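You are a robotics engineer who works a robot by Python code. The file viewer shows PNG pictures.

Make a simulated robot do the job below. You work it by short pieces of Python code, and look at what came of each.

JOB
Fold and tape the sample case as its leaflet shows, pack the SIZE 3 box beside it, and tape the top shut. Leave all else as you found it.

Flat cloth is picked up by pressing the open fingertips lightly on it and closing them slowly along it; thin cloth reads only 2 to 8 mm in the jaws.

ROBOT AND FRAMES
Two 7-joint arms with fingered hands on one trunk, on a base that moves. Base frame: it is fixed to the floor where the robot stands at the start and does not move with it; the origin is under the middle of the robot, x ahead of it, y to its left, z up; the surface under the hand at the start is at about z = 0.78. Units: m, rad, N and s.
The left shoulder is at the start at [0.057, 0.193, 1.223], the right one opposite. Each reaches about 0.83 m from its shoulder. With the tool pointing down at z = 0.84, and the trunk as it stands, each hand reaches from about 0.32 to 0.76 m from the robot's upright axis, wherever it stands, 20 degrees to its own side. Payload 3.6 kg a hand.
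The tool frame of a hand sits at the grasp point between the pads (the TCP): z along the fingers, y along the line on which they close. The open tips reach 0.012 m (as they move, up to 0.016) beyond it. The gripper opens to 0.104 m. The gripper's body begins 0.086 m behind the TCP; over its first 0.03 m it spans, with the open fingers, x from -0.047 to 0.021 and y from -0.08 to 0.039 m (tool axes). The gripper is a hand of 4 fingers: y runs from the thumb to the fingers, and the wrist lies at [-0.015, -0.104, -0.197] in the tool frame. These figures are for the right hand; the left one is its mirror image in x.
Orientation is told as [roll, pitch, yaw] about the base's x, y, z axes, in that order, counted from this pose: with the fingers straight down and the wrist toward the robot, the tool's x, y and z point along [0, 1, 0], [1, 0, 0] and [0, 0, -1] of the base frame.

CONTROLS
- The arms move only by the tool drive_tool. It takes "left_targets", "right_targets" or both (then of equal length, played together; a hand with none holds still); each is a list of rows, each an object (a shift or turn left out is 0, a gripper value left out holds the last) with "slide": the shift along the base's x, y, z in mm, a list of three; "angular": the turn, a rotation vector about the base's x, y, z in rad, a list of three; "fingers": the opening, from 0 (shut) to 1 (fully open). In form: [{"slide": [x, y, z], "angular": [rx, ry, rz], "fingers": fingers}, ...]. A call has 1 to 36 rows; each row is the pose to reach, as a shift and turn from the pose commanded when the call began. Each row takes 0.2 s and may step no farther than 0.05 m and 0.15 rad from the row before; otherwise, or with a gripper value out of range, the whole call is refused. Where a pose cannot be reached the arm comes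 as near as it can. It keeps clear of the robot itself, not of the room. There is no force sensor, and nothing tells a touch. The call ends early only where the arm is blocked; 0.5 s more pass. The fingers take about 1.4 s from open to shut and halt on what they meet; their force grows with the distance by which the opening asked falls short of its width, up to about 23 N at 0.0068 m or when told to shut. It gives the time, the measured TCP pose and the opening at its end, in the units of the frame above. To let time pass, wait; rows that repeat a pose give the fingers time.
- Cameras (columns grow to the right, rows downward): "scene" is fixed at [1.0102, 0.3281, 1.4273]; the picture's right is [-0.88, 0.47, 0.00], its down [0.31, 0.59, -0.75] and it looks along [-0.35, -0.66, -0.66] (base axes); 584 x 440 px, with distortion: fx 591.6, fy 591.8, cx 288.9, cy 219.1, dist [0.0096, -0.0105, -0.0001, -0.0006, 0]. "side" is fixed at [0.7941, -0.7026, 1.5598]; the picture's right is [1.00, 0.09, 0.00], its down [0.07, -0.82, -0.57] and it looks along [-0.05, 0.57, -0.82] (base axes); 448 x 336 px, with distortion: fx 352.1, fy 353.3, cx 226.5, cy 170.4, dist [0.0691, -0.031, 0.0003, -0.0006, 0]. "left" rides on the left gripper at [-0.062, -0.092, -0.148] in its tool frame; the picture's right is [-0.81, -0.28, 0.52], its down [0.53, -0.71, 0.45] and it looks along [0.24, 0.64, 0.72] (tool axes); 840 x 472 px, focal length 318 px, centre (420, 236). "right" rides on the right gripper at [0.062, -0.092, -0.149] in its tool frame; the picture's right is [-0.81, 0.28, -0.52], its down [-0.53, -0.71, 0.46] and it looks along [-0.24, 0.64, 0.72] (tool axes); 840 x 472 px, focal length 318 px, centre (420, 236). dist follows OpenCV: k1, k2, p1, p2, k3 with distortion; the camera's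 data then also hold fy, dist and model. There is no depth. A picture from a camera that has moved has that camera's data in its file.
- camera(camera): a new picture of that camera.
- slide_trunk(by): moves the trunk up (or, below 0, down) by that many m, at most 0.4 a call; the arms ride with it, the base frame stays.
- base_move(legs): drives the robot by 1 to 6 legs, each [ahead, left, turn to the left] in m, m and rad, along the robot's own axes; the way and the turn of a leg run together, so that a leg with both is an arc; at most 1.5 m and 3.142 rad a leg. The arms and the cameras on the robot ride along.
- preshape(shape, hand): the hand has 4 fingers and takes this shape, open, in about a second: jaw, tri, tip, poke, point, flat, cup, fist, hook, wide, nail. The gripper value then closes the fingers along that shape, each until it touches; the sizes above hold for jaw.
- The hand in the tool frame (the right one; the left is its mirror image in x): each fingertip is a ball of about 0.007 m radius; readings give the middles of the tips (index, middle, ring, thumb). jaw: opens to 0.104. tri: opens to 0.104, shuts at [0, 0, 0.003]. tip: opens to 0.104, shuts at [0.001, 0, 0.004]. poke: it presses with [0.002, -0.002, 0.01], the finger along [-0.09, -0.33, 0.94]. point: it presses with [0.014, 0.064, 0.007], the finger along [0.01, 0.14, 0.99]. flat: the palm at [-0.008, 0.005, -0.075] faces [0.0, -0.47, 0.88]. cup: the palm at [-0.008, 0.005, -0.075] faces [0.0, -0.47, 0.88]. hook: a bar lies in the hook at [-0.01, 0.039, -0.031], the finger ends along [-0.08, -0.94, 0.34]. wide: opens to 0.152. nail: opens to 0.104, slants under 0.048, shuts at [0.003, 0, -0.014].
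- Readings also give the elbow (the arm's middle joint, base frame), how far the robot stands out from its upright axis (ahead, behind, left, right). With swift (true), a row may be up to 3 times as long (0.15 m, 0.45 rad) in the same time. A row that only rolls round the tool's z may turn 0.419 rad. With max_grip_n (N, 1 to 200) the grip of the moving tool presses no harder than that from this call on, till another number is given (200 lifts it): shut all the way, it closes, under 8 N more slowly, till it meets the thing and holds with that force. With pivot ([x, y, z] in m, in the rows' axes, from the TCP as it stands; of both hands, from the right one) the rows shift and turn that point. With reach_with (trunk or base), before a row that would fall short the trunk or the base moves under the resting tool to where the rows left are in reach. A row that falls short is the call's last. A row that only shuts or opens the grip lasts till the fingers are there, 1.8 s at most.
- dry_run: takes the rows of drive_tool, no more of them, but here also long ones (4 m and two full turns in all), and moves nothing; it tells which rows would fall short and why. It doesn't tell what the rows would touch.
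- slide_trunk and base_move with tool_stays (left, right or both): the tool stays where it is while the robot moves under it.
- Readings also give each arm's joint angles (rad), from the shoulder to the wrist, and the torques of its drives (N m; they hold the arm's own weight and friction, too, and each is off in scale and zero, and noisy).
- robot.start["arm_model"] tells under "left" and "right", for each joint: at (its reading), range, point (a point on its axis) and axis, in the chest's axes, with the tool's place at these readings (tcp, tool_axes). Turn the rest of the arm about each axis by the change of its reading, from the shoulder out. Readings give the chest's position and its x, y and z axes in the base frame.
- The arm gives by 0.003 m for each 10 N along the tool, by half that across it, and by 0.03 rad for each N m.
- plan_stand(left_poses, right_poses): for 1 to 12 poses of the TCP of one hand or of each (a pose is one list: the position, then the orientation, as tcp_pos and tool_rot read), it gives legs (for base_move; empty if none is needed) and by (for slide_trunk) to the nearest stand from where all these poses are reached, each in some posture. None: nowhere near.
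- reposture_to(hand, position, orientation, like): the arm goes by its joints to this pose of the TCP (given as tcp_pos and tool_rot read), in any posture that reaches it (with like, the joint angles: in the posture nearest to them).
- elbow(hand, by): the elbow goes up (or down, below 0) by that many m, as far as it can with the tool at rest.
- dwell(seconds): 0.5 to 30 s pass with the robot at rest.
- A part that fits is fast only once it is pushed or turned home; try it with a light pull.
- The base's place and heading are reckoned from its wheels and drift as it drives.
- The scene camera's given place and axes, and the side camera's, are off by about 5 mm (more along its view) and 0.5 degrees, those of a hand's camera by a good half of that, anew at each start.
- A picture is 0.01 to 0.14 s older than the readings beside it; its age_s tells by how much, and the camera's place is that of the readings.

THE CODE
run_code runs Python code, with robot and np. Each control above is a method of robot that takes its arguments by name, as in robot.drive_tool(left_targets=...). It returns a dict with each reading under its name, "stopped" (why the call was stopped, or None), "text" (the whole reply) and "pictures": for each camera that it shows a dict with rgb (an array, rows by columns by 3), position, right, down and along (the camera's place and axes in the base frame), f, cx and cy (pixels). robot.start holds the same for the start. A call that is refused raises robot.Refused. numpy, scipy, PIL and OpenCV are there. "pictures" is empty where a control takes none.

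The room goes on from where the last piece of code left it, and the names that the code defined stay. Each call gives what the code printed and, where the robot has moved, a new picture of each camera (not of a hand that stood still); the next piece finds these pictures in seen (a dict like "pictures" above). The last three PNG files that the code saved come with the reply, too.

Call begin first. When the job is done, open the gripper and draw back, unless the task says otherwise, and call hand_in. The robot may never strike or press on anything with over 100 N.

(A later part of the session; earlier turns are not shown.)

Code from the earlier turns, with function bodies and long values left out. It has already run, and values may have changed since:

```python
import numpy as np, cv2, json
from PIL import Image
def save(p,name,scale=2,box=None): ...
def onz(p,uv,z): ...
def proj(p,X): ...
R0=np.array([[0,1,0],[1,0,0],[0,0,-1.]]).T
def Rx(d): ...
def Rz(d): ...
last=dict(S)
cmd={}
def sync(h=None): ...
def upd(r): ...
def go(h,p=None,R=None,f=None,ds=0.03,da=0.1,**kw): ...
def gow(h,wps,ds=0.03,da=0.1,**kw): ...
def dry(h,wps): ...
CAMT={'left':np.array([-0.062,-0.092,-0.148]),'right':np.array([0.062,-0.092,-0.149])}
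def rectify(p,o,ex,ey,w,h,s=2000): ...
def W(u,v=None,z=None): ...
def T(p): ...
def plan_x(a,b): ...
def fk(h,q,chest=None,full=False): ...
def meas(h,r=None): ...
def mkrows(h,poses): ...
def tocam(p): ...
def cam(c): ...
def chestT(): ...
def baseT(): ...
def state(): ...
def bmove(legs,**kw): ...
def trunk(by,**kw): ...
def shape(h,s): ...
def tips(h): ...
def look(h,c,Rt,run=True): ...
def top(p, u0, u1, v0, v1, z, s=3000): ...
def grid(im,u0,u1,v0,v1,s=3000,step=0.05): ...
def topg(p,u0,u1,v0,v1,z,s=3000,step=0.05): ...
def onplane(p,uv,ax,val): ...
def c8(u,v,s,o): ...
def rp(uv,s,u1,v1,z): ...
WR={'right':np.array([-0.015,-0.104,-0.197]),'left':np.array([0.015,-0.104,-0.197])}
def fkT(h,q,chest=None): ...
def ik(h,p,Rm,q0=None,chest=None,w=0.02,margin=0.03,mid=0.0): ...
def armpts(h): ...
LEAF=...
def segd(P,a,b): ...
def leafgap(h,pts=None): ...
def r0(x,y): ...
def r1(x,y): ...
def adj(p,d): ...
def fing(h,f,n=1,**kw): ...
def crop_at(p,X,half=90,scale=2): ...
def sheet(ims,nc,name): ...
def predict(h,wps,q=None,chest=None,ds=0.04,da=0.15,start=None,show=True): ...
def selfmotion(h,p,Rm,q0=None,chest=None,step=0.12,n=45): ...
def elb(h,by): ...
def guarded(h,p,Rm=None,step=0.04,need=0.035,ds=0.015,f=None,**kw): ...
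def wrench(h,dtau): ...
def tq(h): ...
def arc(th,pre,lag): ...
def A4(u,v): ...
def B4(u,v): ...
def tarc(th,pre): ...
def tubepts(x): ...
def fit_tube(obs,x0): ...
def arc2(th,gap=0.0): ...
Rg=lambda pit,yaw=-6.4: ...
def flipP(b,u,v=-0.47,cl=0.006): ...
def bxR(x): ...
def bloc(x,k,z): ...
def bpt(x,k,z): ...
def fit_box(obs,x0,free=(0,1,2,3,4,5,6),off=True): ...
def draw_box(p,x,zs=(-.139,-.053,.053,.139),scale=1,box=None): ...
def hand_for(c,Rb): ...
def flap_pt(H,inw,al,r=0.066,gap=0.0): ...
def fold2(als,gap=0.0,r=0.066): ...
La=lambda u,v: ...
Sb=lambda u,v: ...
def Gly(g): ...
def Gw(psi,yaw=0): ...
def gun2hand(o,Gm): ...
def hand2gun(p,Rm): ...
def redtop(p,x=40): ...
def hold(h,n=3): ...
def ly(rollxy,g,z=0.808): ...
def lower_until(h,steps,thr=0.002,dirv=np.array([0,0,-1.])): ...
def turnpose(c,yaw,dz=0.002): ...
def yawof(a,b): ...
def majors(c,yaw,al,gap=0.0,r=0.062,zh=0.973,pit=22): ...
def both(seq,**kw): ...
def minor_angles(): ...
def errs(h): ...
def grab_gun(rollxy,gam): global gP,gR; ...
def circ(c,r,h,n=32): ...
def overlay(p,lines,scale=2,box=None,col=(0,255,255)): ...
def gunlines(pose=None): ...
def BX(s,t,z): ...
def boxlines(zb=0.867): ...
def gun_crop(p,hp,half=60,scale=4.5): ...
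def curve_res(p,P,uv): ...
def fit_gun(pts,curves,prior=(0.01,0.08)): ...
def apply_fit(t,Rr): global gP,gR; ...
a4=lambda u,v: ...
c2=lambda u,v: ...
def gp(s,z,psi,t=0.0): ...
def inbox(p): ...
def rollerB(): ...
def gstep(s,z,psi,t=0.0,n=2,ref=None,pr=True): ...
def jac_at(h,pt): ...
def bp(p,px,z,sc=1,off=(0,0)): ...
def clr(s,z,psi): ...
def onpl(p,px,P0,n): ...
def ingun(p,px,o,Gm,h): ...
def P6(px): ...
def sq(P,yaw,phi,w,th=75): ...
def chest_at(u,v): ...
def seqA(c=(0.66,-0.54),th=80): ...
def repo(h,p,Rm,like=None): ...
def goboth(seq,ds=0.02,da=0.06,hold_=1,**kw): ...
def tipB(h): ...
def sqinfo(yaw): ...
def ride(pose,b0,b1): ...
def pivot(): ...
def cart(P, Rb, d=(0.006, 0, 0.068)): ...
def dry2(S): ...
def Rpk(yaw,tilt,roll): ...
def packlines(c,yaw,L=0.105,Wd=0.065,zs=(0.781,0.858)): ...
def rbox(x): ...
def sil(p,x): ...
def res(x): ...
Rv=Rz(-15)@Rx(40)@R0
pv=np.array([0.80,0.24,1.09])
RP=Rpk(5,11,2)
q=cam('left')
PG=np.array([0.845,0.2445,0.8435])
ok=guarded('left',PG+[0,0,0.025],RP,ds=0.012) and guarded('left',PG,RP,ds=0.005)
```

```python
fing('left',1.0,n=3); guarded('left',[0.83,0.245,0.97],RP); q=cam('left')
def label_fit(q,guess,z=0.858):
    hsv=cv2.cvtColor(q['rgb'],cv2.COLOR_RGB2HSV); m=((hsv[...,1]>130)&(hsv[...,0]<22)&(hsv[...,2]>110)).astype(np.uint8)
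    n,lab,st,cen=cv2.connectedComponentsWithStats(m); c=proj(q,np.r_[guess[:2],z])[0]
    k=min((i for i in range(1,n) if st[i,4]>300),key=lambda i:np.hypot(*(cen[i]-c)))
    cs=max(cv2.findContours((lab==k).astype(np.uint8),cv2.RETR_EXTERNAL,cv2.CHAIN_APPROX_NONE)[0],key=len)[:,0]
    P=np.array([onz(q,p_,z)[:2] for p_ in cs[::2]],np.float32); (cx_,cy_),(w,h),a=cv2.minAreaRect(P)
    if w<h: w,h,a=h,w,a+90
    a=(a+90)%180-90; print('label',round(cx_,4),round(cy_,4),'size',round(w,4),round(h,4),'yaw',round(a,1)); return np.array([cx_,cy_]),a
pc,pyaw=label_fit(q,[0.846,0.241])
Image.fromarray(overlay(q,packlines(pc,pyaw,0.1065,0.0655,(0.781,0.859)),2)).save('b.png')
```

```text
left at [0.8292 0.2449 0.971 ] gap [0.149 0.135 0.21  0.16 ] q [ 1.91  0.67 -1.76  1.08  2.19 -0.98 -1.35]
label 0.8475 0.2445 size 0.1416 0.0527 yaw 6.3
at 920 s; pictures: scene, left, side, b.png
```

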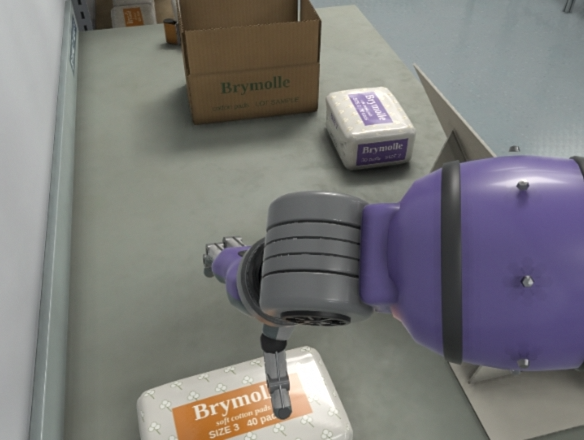

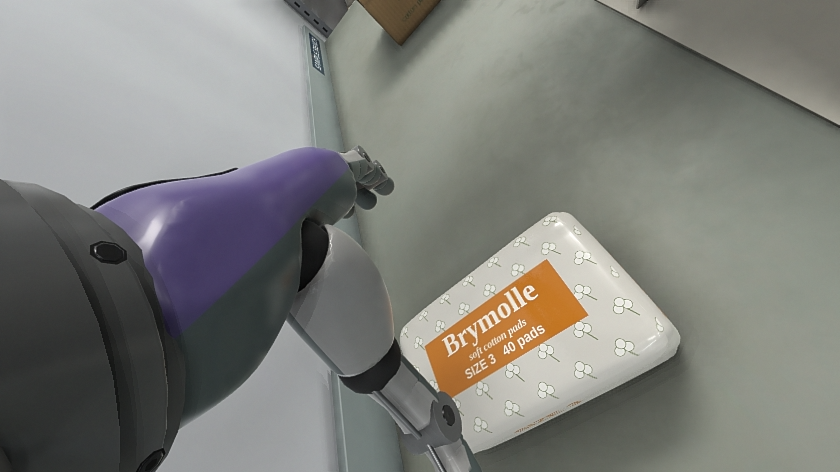

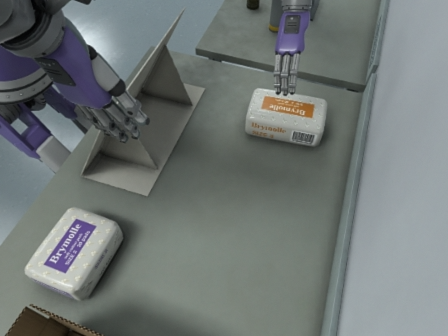

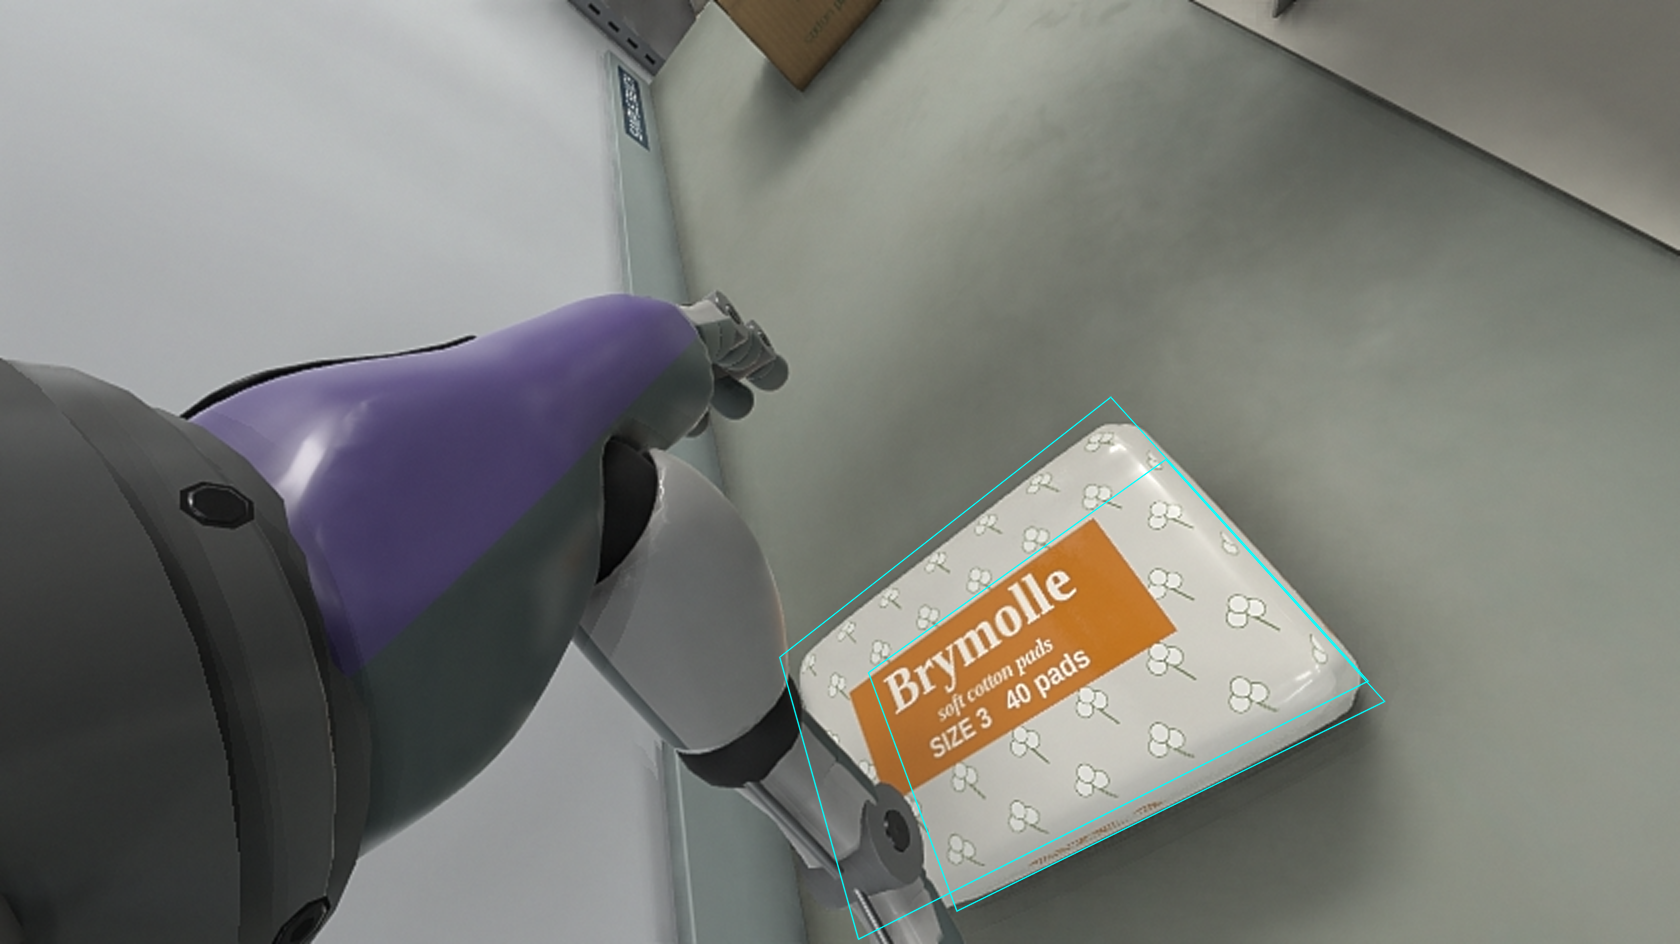

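```python
RP=Rpk(6.3,11,2); PG=np.array([0.845,0.2530,0.831])
ok=guarded('left',PG+[0,0,0.04],RP,ds=0.012) and guarded('left',PG,RP,ds=0.004,need=0.03); print(errs('left'),last['left_fingertips'])
if ok:
    tl0=tq('left')
    fing('left',0.0); fing('left',0.0,n=3); print(last['left_opening'],last['left_fingertips'],errs('left'),wrench('left',tq('left')-tl0)); 
    g0=cam('left')
    go('left',PG+[0,0,0.010],RP,ds=0.003); hold('left',3); print(last['left_opening'],last['left_fingertips'],wrench('left',tq('left')-tl0))
    g1=cam('left'); sheet([g0['rgb'],g1['rgb']],2,'b.png'); save(cam('right'),'c.png',6,box=(160,160,420,380))
```

```text
left at [0.8464 0.2537 0.8713] gap [0.079 0.071 0.214 0.169] q [ 1.7   0.52 -1.7   0.76  2.25 -0.95 -1.58]
elbow raised [0.5553 0.3722 1.1985]
left at [0.8458 0.2536 0.8313] gap [0.054 0.048 0.212 0.179] q [ 1.7   0.42 -1.99  0.59  2.62 -0.9  -1.78]
(array([0.8, 0.6, 0.3]), 0.4) [[-0.0058, 0.0825, -0.0149], [0.0115, 0.0828, -0.0122], [0.0272, 0.0824, -0.0166], [0.0001, -0.0839, -0.0151]]
0.1366 [[-0.0063, 0.075, -0.0098], [0.0116, 0.0739, -0.0062], [0.027, 0.0738, -0.0097], [0.0003, -0.0717, -0.0051]] (array([-0.6, -1.7,  2.2]), 0.6) [ 1.0147  1.9293 -5.0679]
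left at [0.8458 0.2544 0.8404] err mm [ 0.8  1.4 -0.6] deg [ 0.2  0.3 -0.2] op 0.1321
0.1311 [[-0.0062, 0.0706, -0.0057], [0.0111, 0.0707, -0.0035], [0.0272, 0.0711, -0.0086], [0.0004, -0.0709, -0.0055]] [-0.8979 -0.1516  3.0577]
at 931 s; pictures: scene, left, side, b.png, c.png
```

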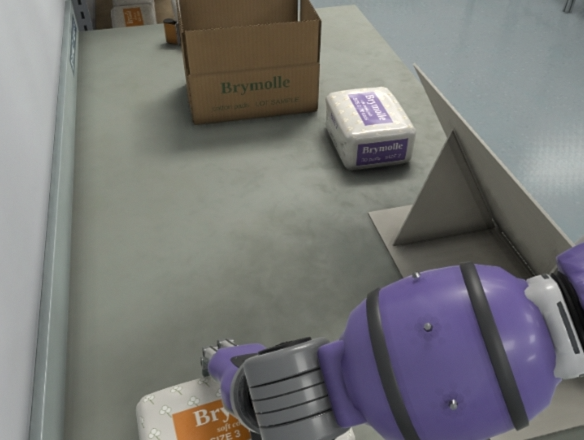

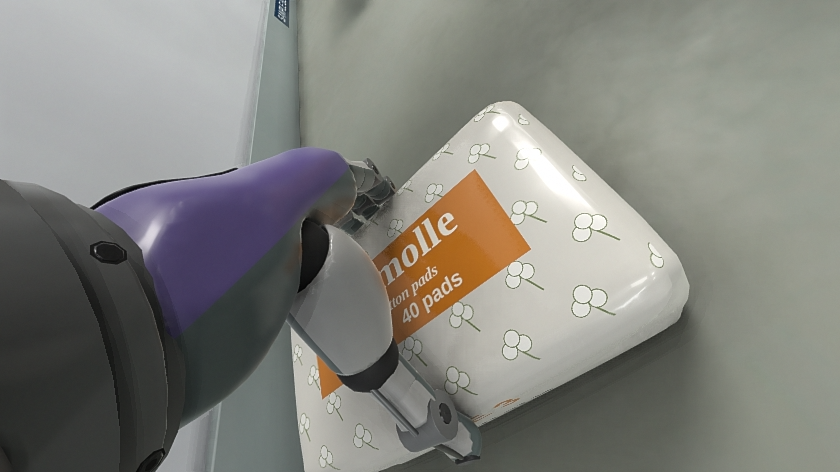

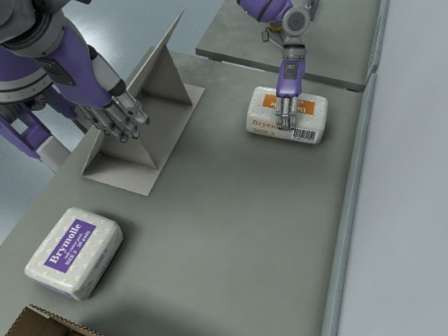

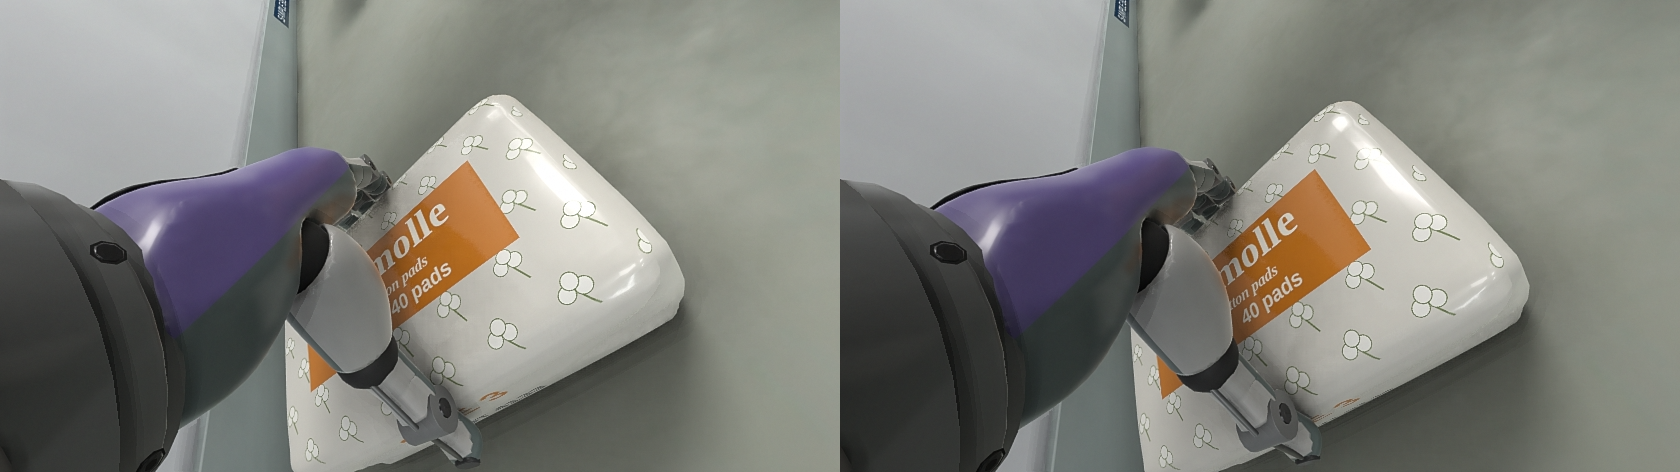

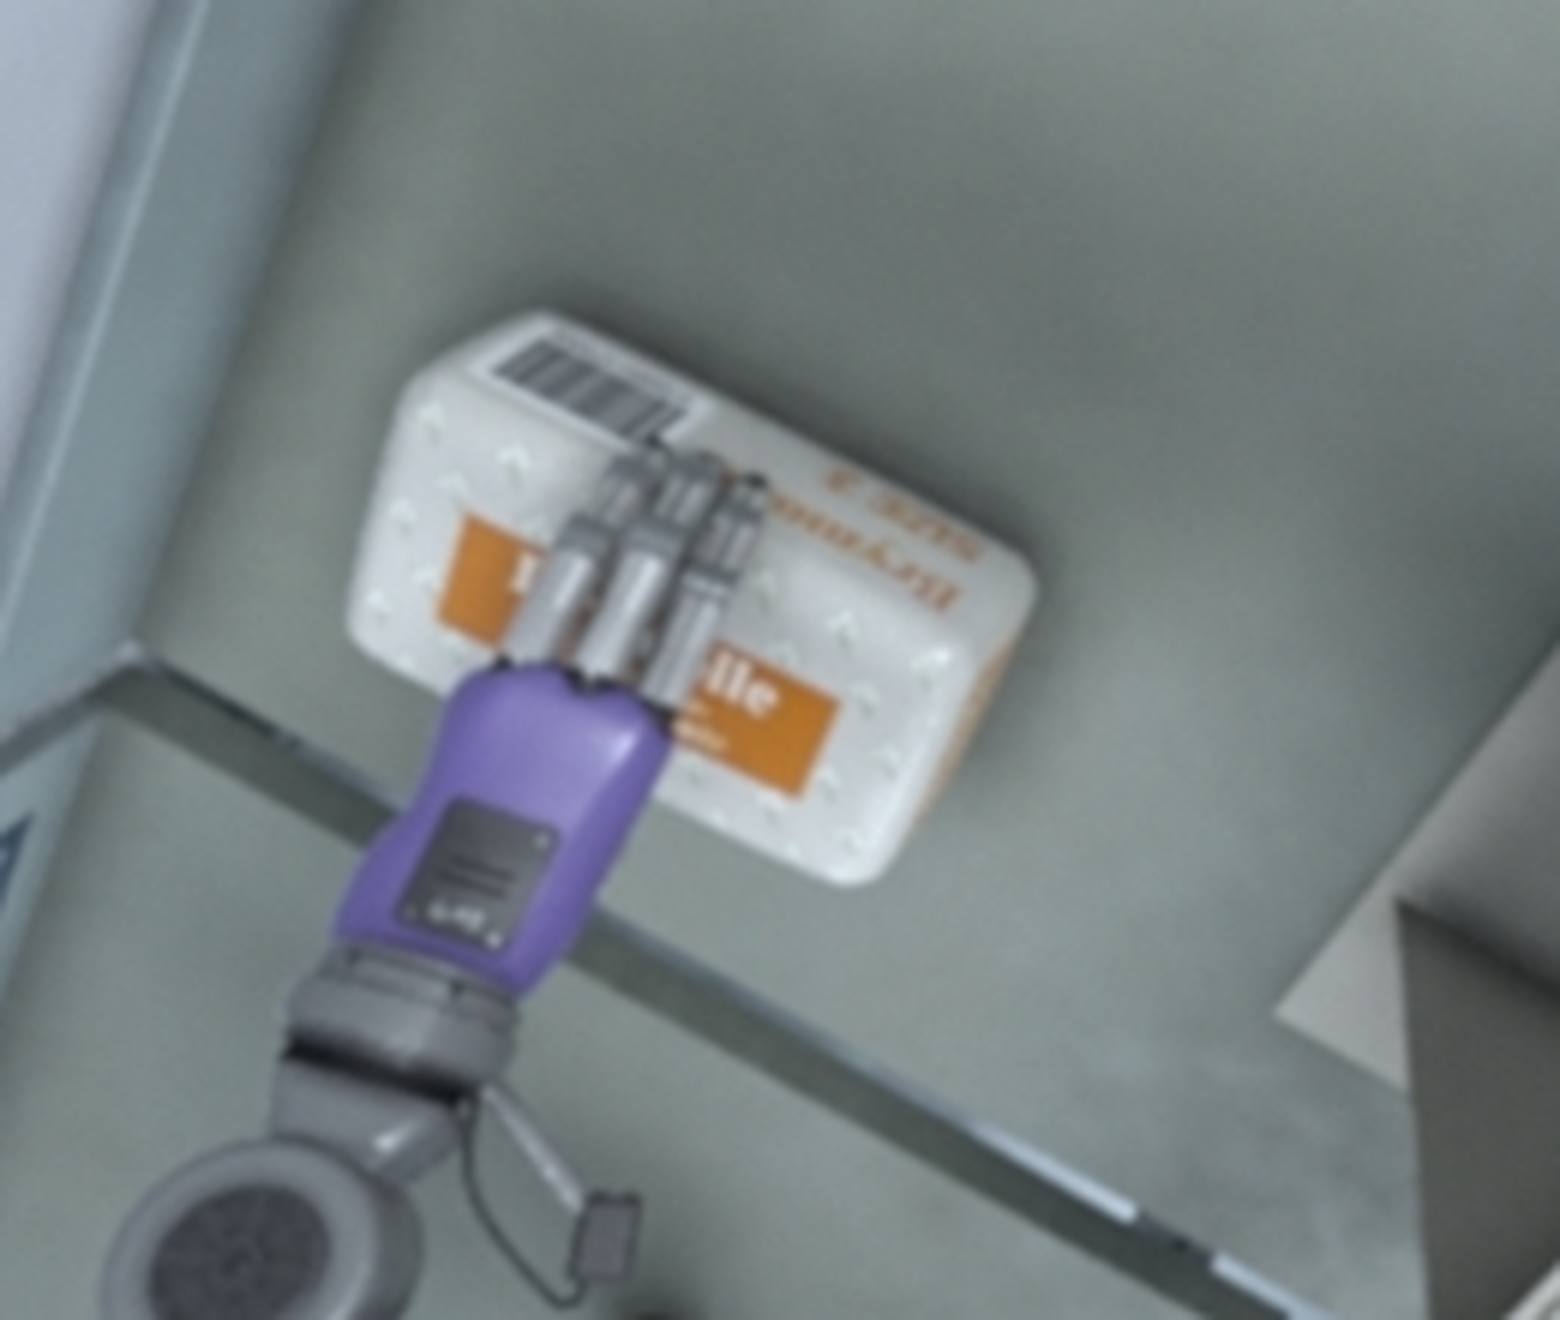

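```python
gs=[g1]
for dz in (0.015,0.021):
    go('left',PG+[0,0,dz],RP,ds=0.003); hold('left',4); print(last['left_opening'],last['left_fingertips'],wrench('left',tq('left')-tl0)); gs.append(cam('left'))
    if last['left_opening']<0.122: break
sheet([g['rgb'] for g in [g0]+gs],2,'b.png'); save(cam('side'),'c.png',10,box=(225,60,345,170))
```

```text
left at [0.8457 0.254  0.8466] err mm [0.7 1.  0.6] deg [ 0.   0.2 -0.1] op 0.1292
0.1292 [[-0.0056, 0.071, -0.0045], [0.0104, 0.07, -0.0036], [0.0274, 0.0701, -0.0053], [0.0012, -0.0711, -0.0054]] [ 0.643  -1.2399  2.7082]
left at [0.8457 0.253  0.8523] err mm [0.7 0.  0.3] deg [ 0.2  0.3 -0.1] op 0.1288
0.1298 [[-0.0066, 0.071, -0.0057], [0.0104, 0.07, -0.0036], [0.0274, 0.0701, -0.0053], [0.0004, -0.0711, -0.0057]] [-0.4739 -0.5132  3.1408]
at 934 s; pictures: scene, left, side, b.png, c.png
```

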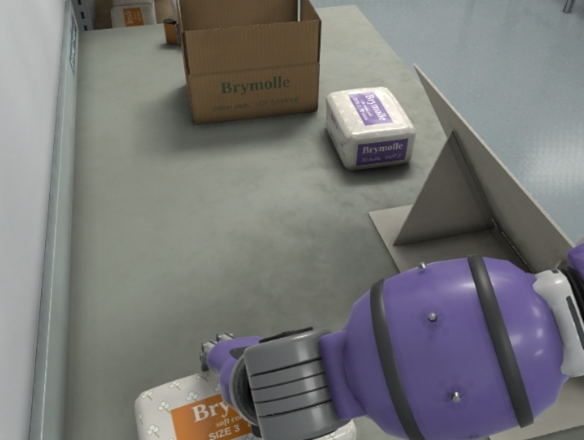

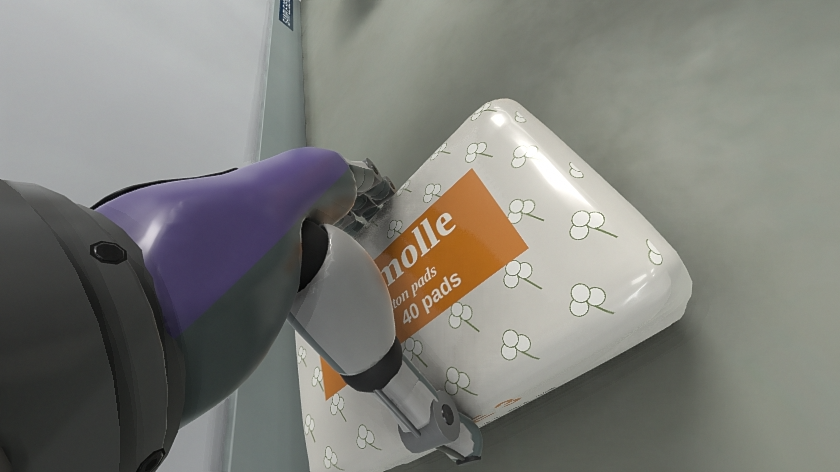

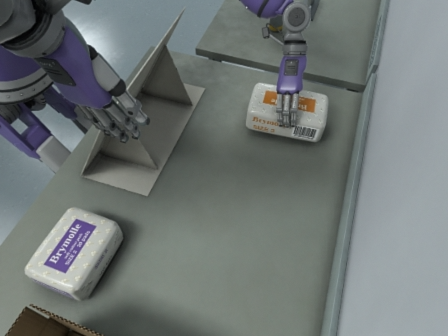

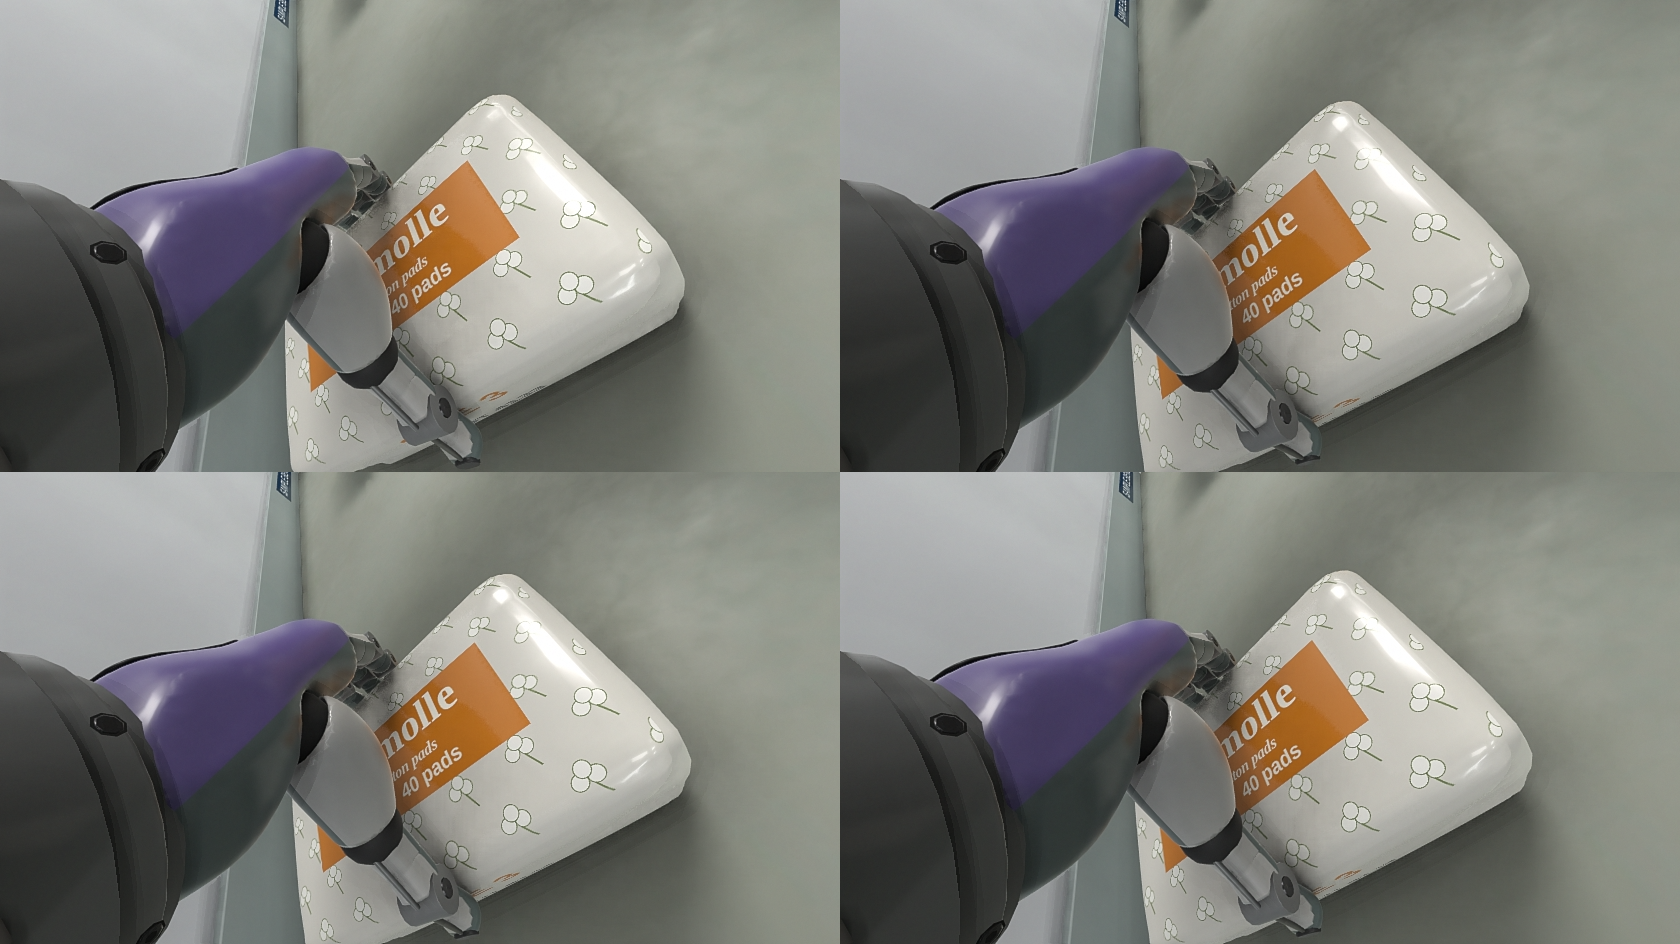

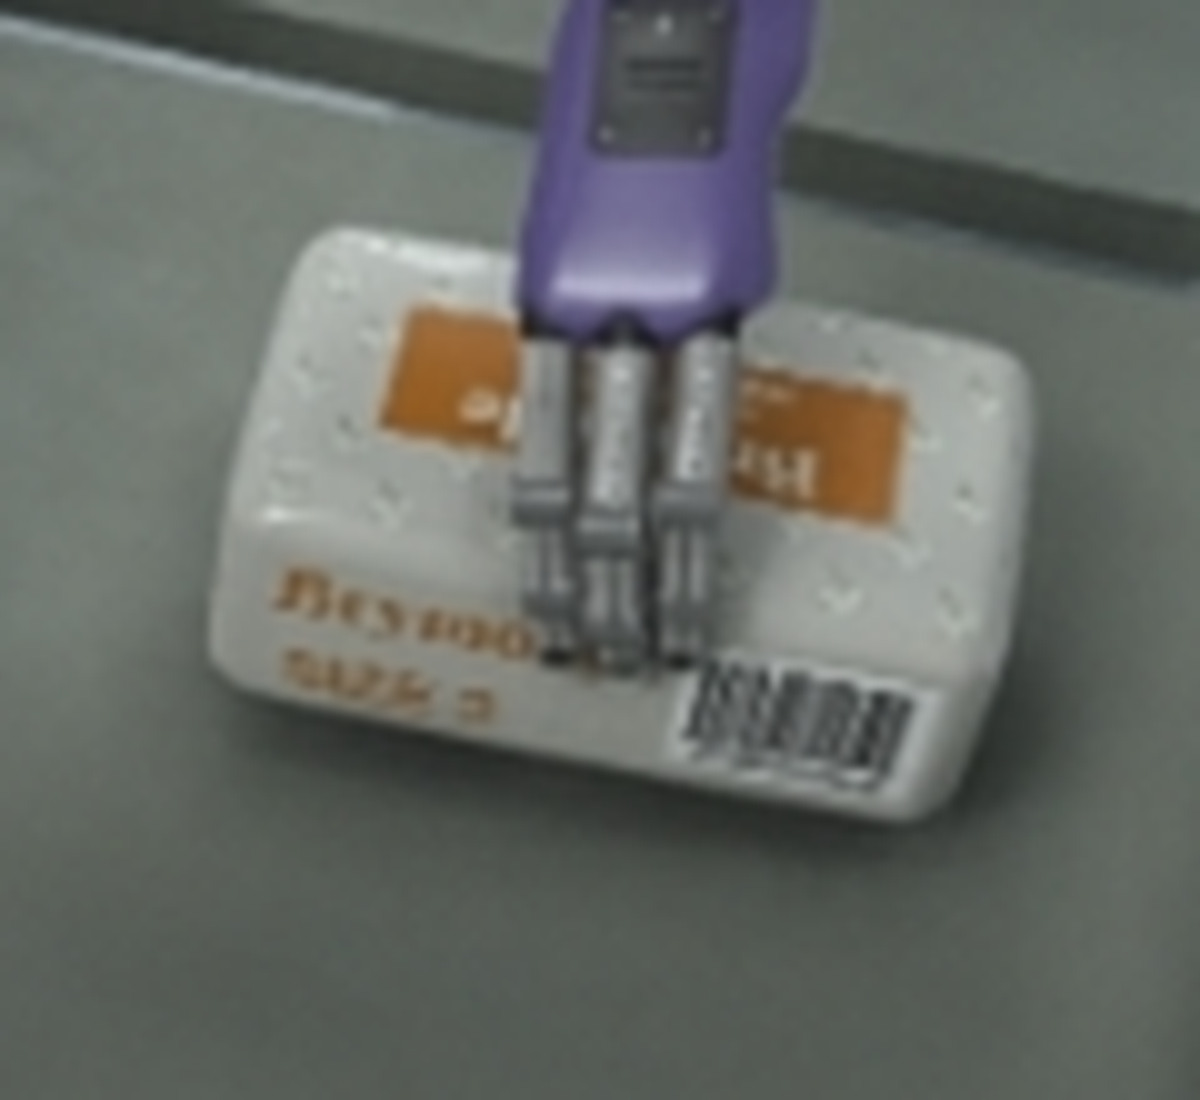

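```python
import inspect,time
state(); print(LEAF if np.size(LEAF)<30 else np.shape(LEAF), WR, CAMT)
ql=cam('left'); qs=cam('scene'); qd=cam('side')
from PIL import Image
Image.fromarray(ql['rgb']).resize((1680,944),Image.LANCZOS).save('a.png')
Image.fromarray(qs['rgb']).resize((1168,880),Image.LANCZOS).save('b.png')
Image.fromarray(qd['rgb']).resize((1344,1008),Image.LANCZOS).save('c.png')
```

```text
left [0.8457 0.2529 0.8526] [ 10.8   2.2 -83.4] op 0.1298 wide q [ 1.71  0.48 -1.84  0.7   2.41 -0.91 -1.66] el [0.55 0.38 1.16]
right [ 0.6823 -0.1503  1.2507] [ 11.9  64.7 -79.3] op 0.0 flat q [ 2.33  1.12 -1.48  1.62  2.14 -1.65  2.2 ] el [ 0.42 -0.4   1.3 ]
t 934.2 base [0.2139 0.0624 0.0006] chest [0.248  0.0643 1.2435] bow 21.4 trunk [-0.464, 0.072]
(264, 3) {'right': array([-0.015, -0.104, -0.197]), 'left': array([ 0.015, -0.104, -0.197])} {'left': array([-0.062, -0.092, -0.148]), 'right': array([ 0.062, -0.092, -0.149])}
at 934 s; pictures: a.png, b.png, c.png
```

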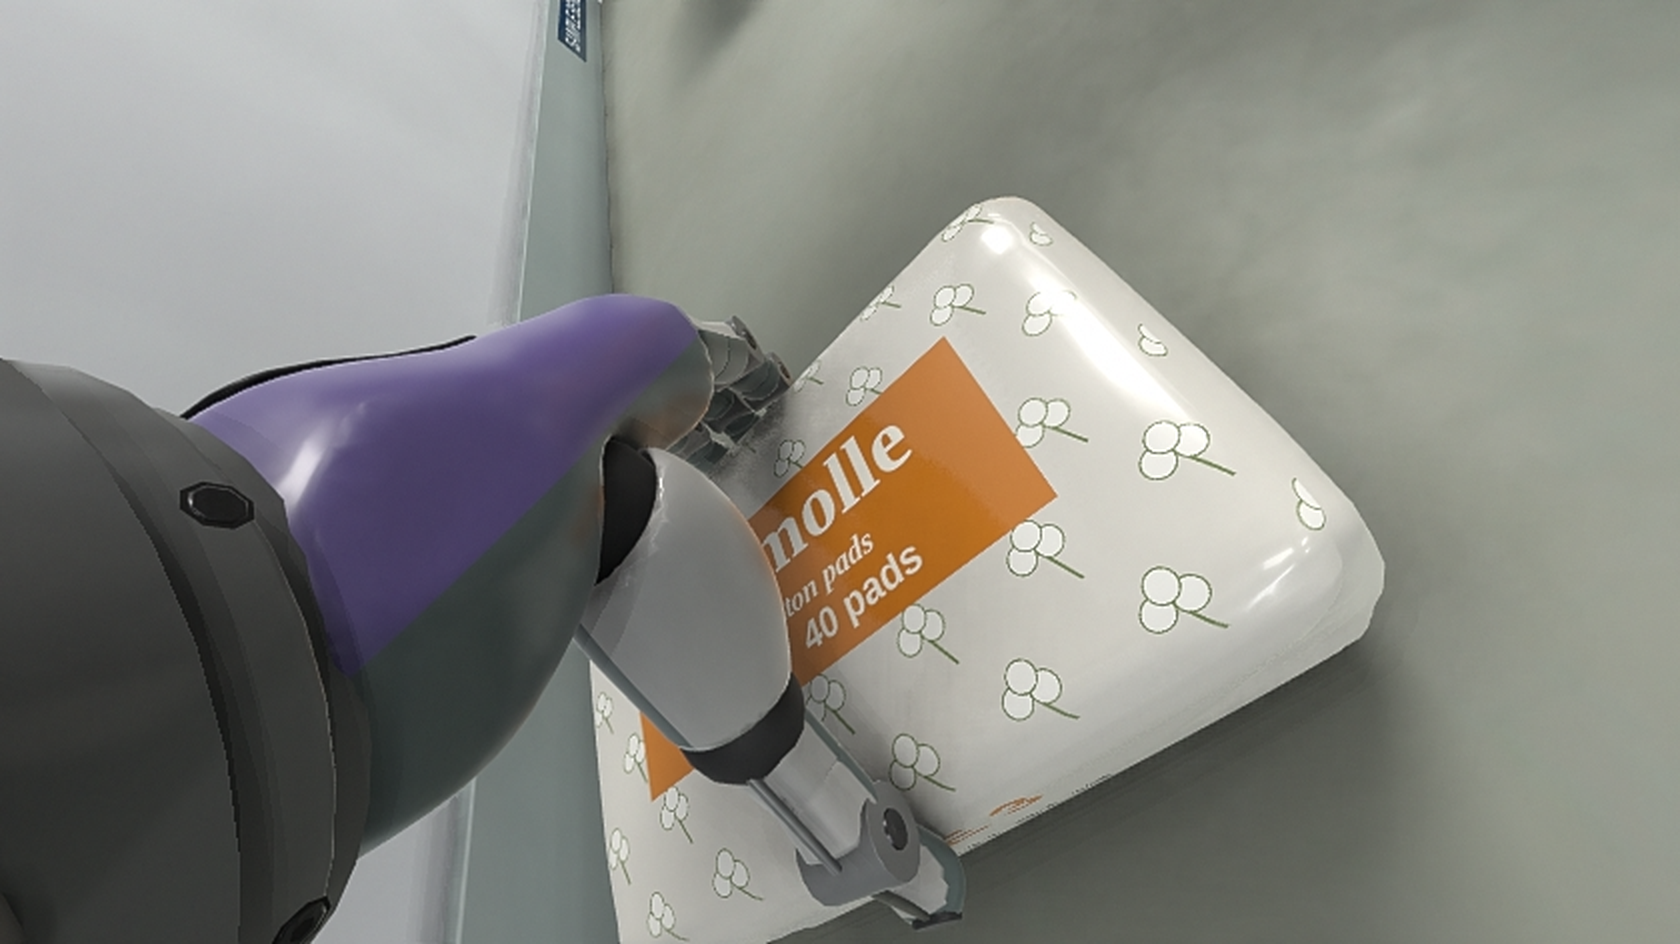

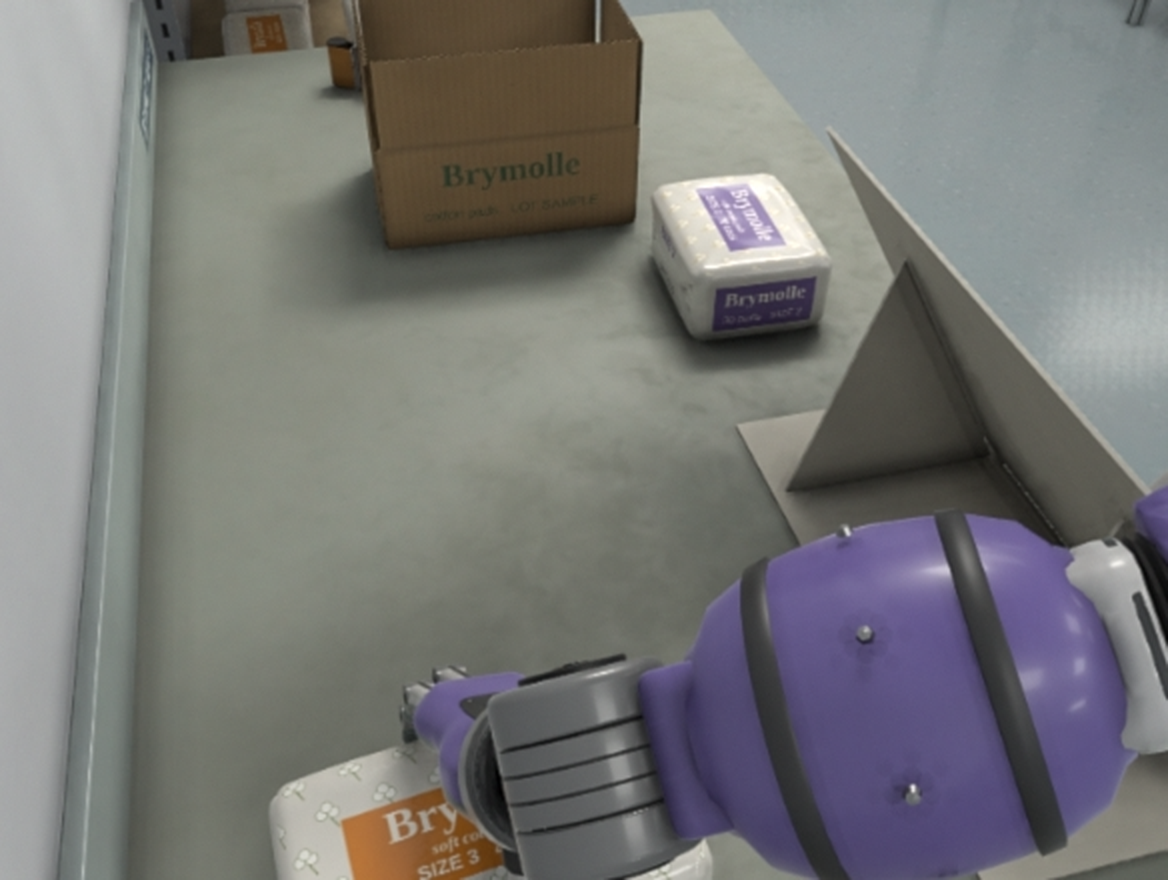

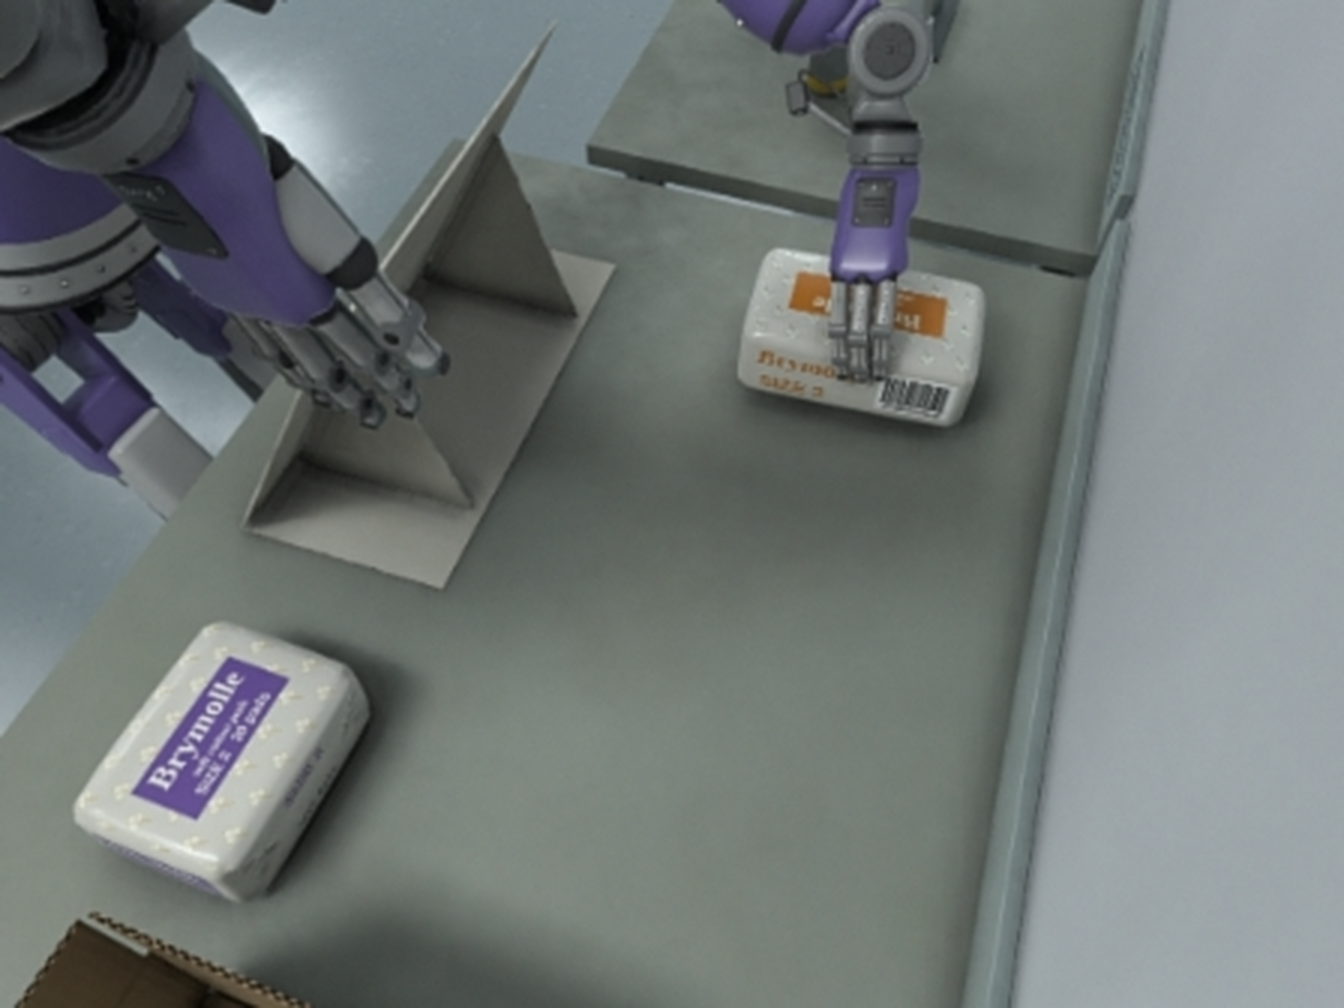

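```python
print(leafgap('left'),leafgap('right'))
go('left',cmd['left'][0]+[0,0,0.010],ds=0.003)
ops=[]
for i in range(3):
    upd(robot.dwell(seconds=2)); ops.append(last['left_opening'])
print(ops, tips('left'))
pts=armpts('left'); print(np.round(pts,3))
for dv in np.arange(0,-0.65,-0.1):
    print(round(dv,2),leafgap('left',[p+[0,dv,0] for p in pts]),leafgap('right',[p+[0,dv,0] for p in armpts('right')]))
ql2=cam('left'); qd=cam('side')
sheet([ql['rgb'],ql2['rgb']],2,'a.png'); save(qd,'b.png',5,(220,40,360,170))
```

```text
[0.073 0.064 0.211 0.172] [0.269 0.327 0.194 0.387]
left at [0.846  0.2518 0.8623] err mm [ 1.  -1.2  0.3] deg [ 0.1  0.2 -0. ] op 0.1288
[0.1294, 0.1287, 0.1283] [[0.8476 0.1795 0.8632]
 [0.8653 0.1838 0.8632]
 [0.8799 0.1852 0.8695]
 [0.8375 0.3216 0.8688]]
[[0.267 0.257 1.236]
 [0.545 0.379 1.169]
 [0.814 0.346 1.062]
 [0.748 0.329 0.999]
 [0.846 0.252 0.862]]
0.0 [0.08  0.07  0.212 0.17 ] [0.269 0.327 0.194 0.387]
-0.1 [0.06  0.052 0.209 0.169] [0.297 0.393 0.225 0.428]
-0.2 [0.059 0.052 0.209 0.169] [0.339 0.467 0.284 0.485]
-0.3 [0.059 0.052 0.209 0.169] [0.398 0.546 0.359 0.554]
-0.4 [0.059 0.052 0.209 0.169] [0.47  0.628 0.444 0.63 ]
-0.5 [0.059 0.052 0.211 0.175] [0.55  0.713 0.533 0.712]
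-0.6 [0.095 0.094 0.242 0.22 ] [0.635 0.8   0.625 0.799]
at 941 s; pictures: scene, left, side, a.png, b.png
```

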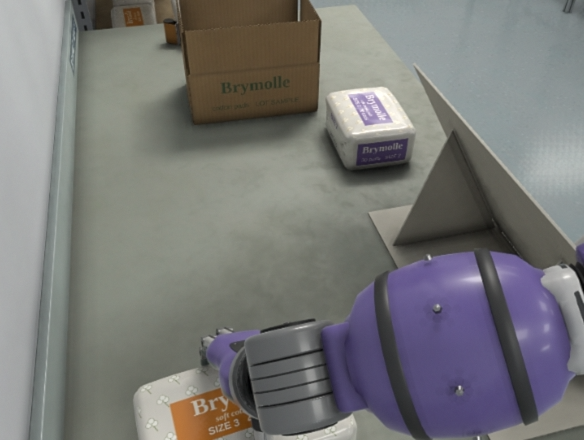

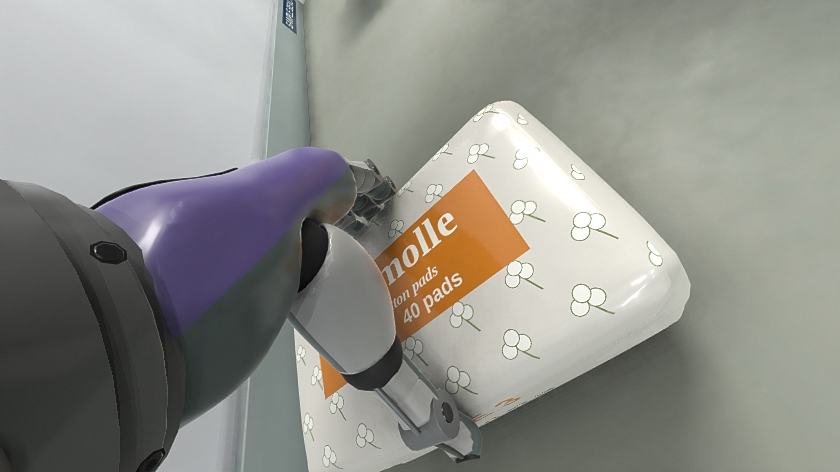

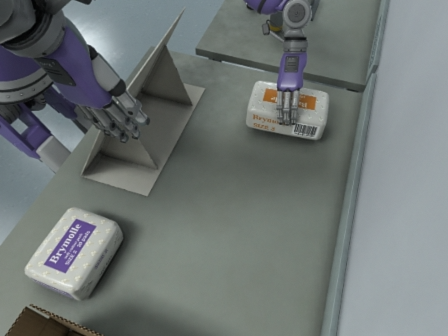

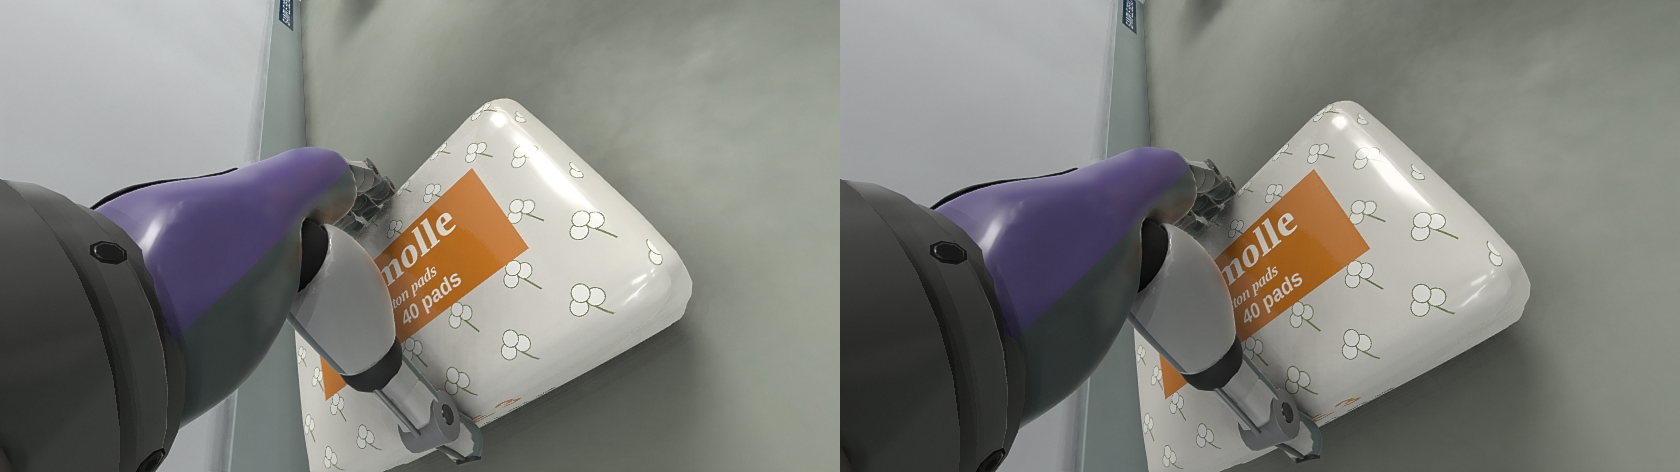

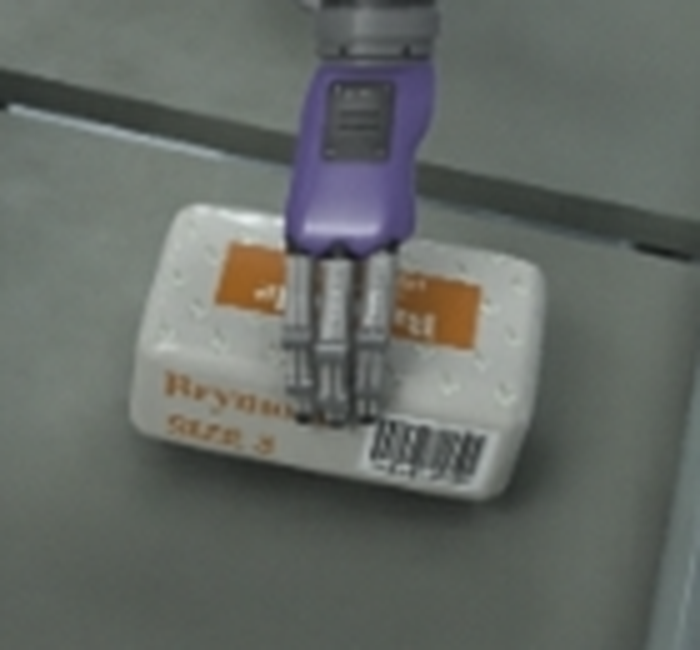

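```python
r=bmove([[0,-0.24,0]]); print(baseT(),last['left_opening'],last['t'],meas('left')[0],leafgap('left'))
ql3=cam('left'); qd=cam('side'); qs=cam('scene')
sheet([ql['rgb'],ql3['rgb']],2,'a.png'); save(qs,'b.png',2); save(qd,'c.png',3)
```

```text
[ 0.2191 -0.1729  0.0036] 0.1283 944.0 [0.8455 0.0142 0.8618] [0.058 0.051 0.208 0.168]
at 944 s; pictures: scene, right, left, side, a.png, b.png, c.png
```

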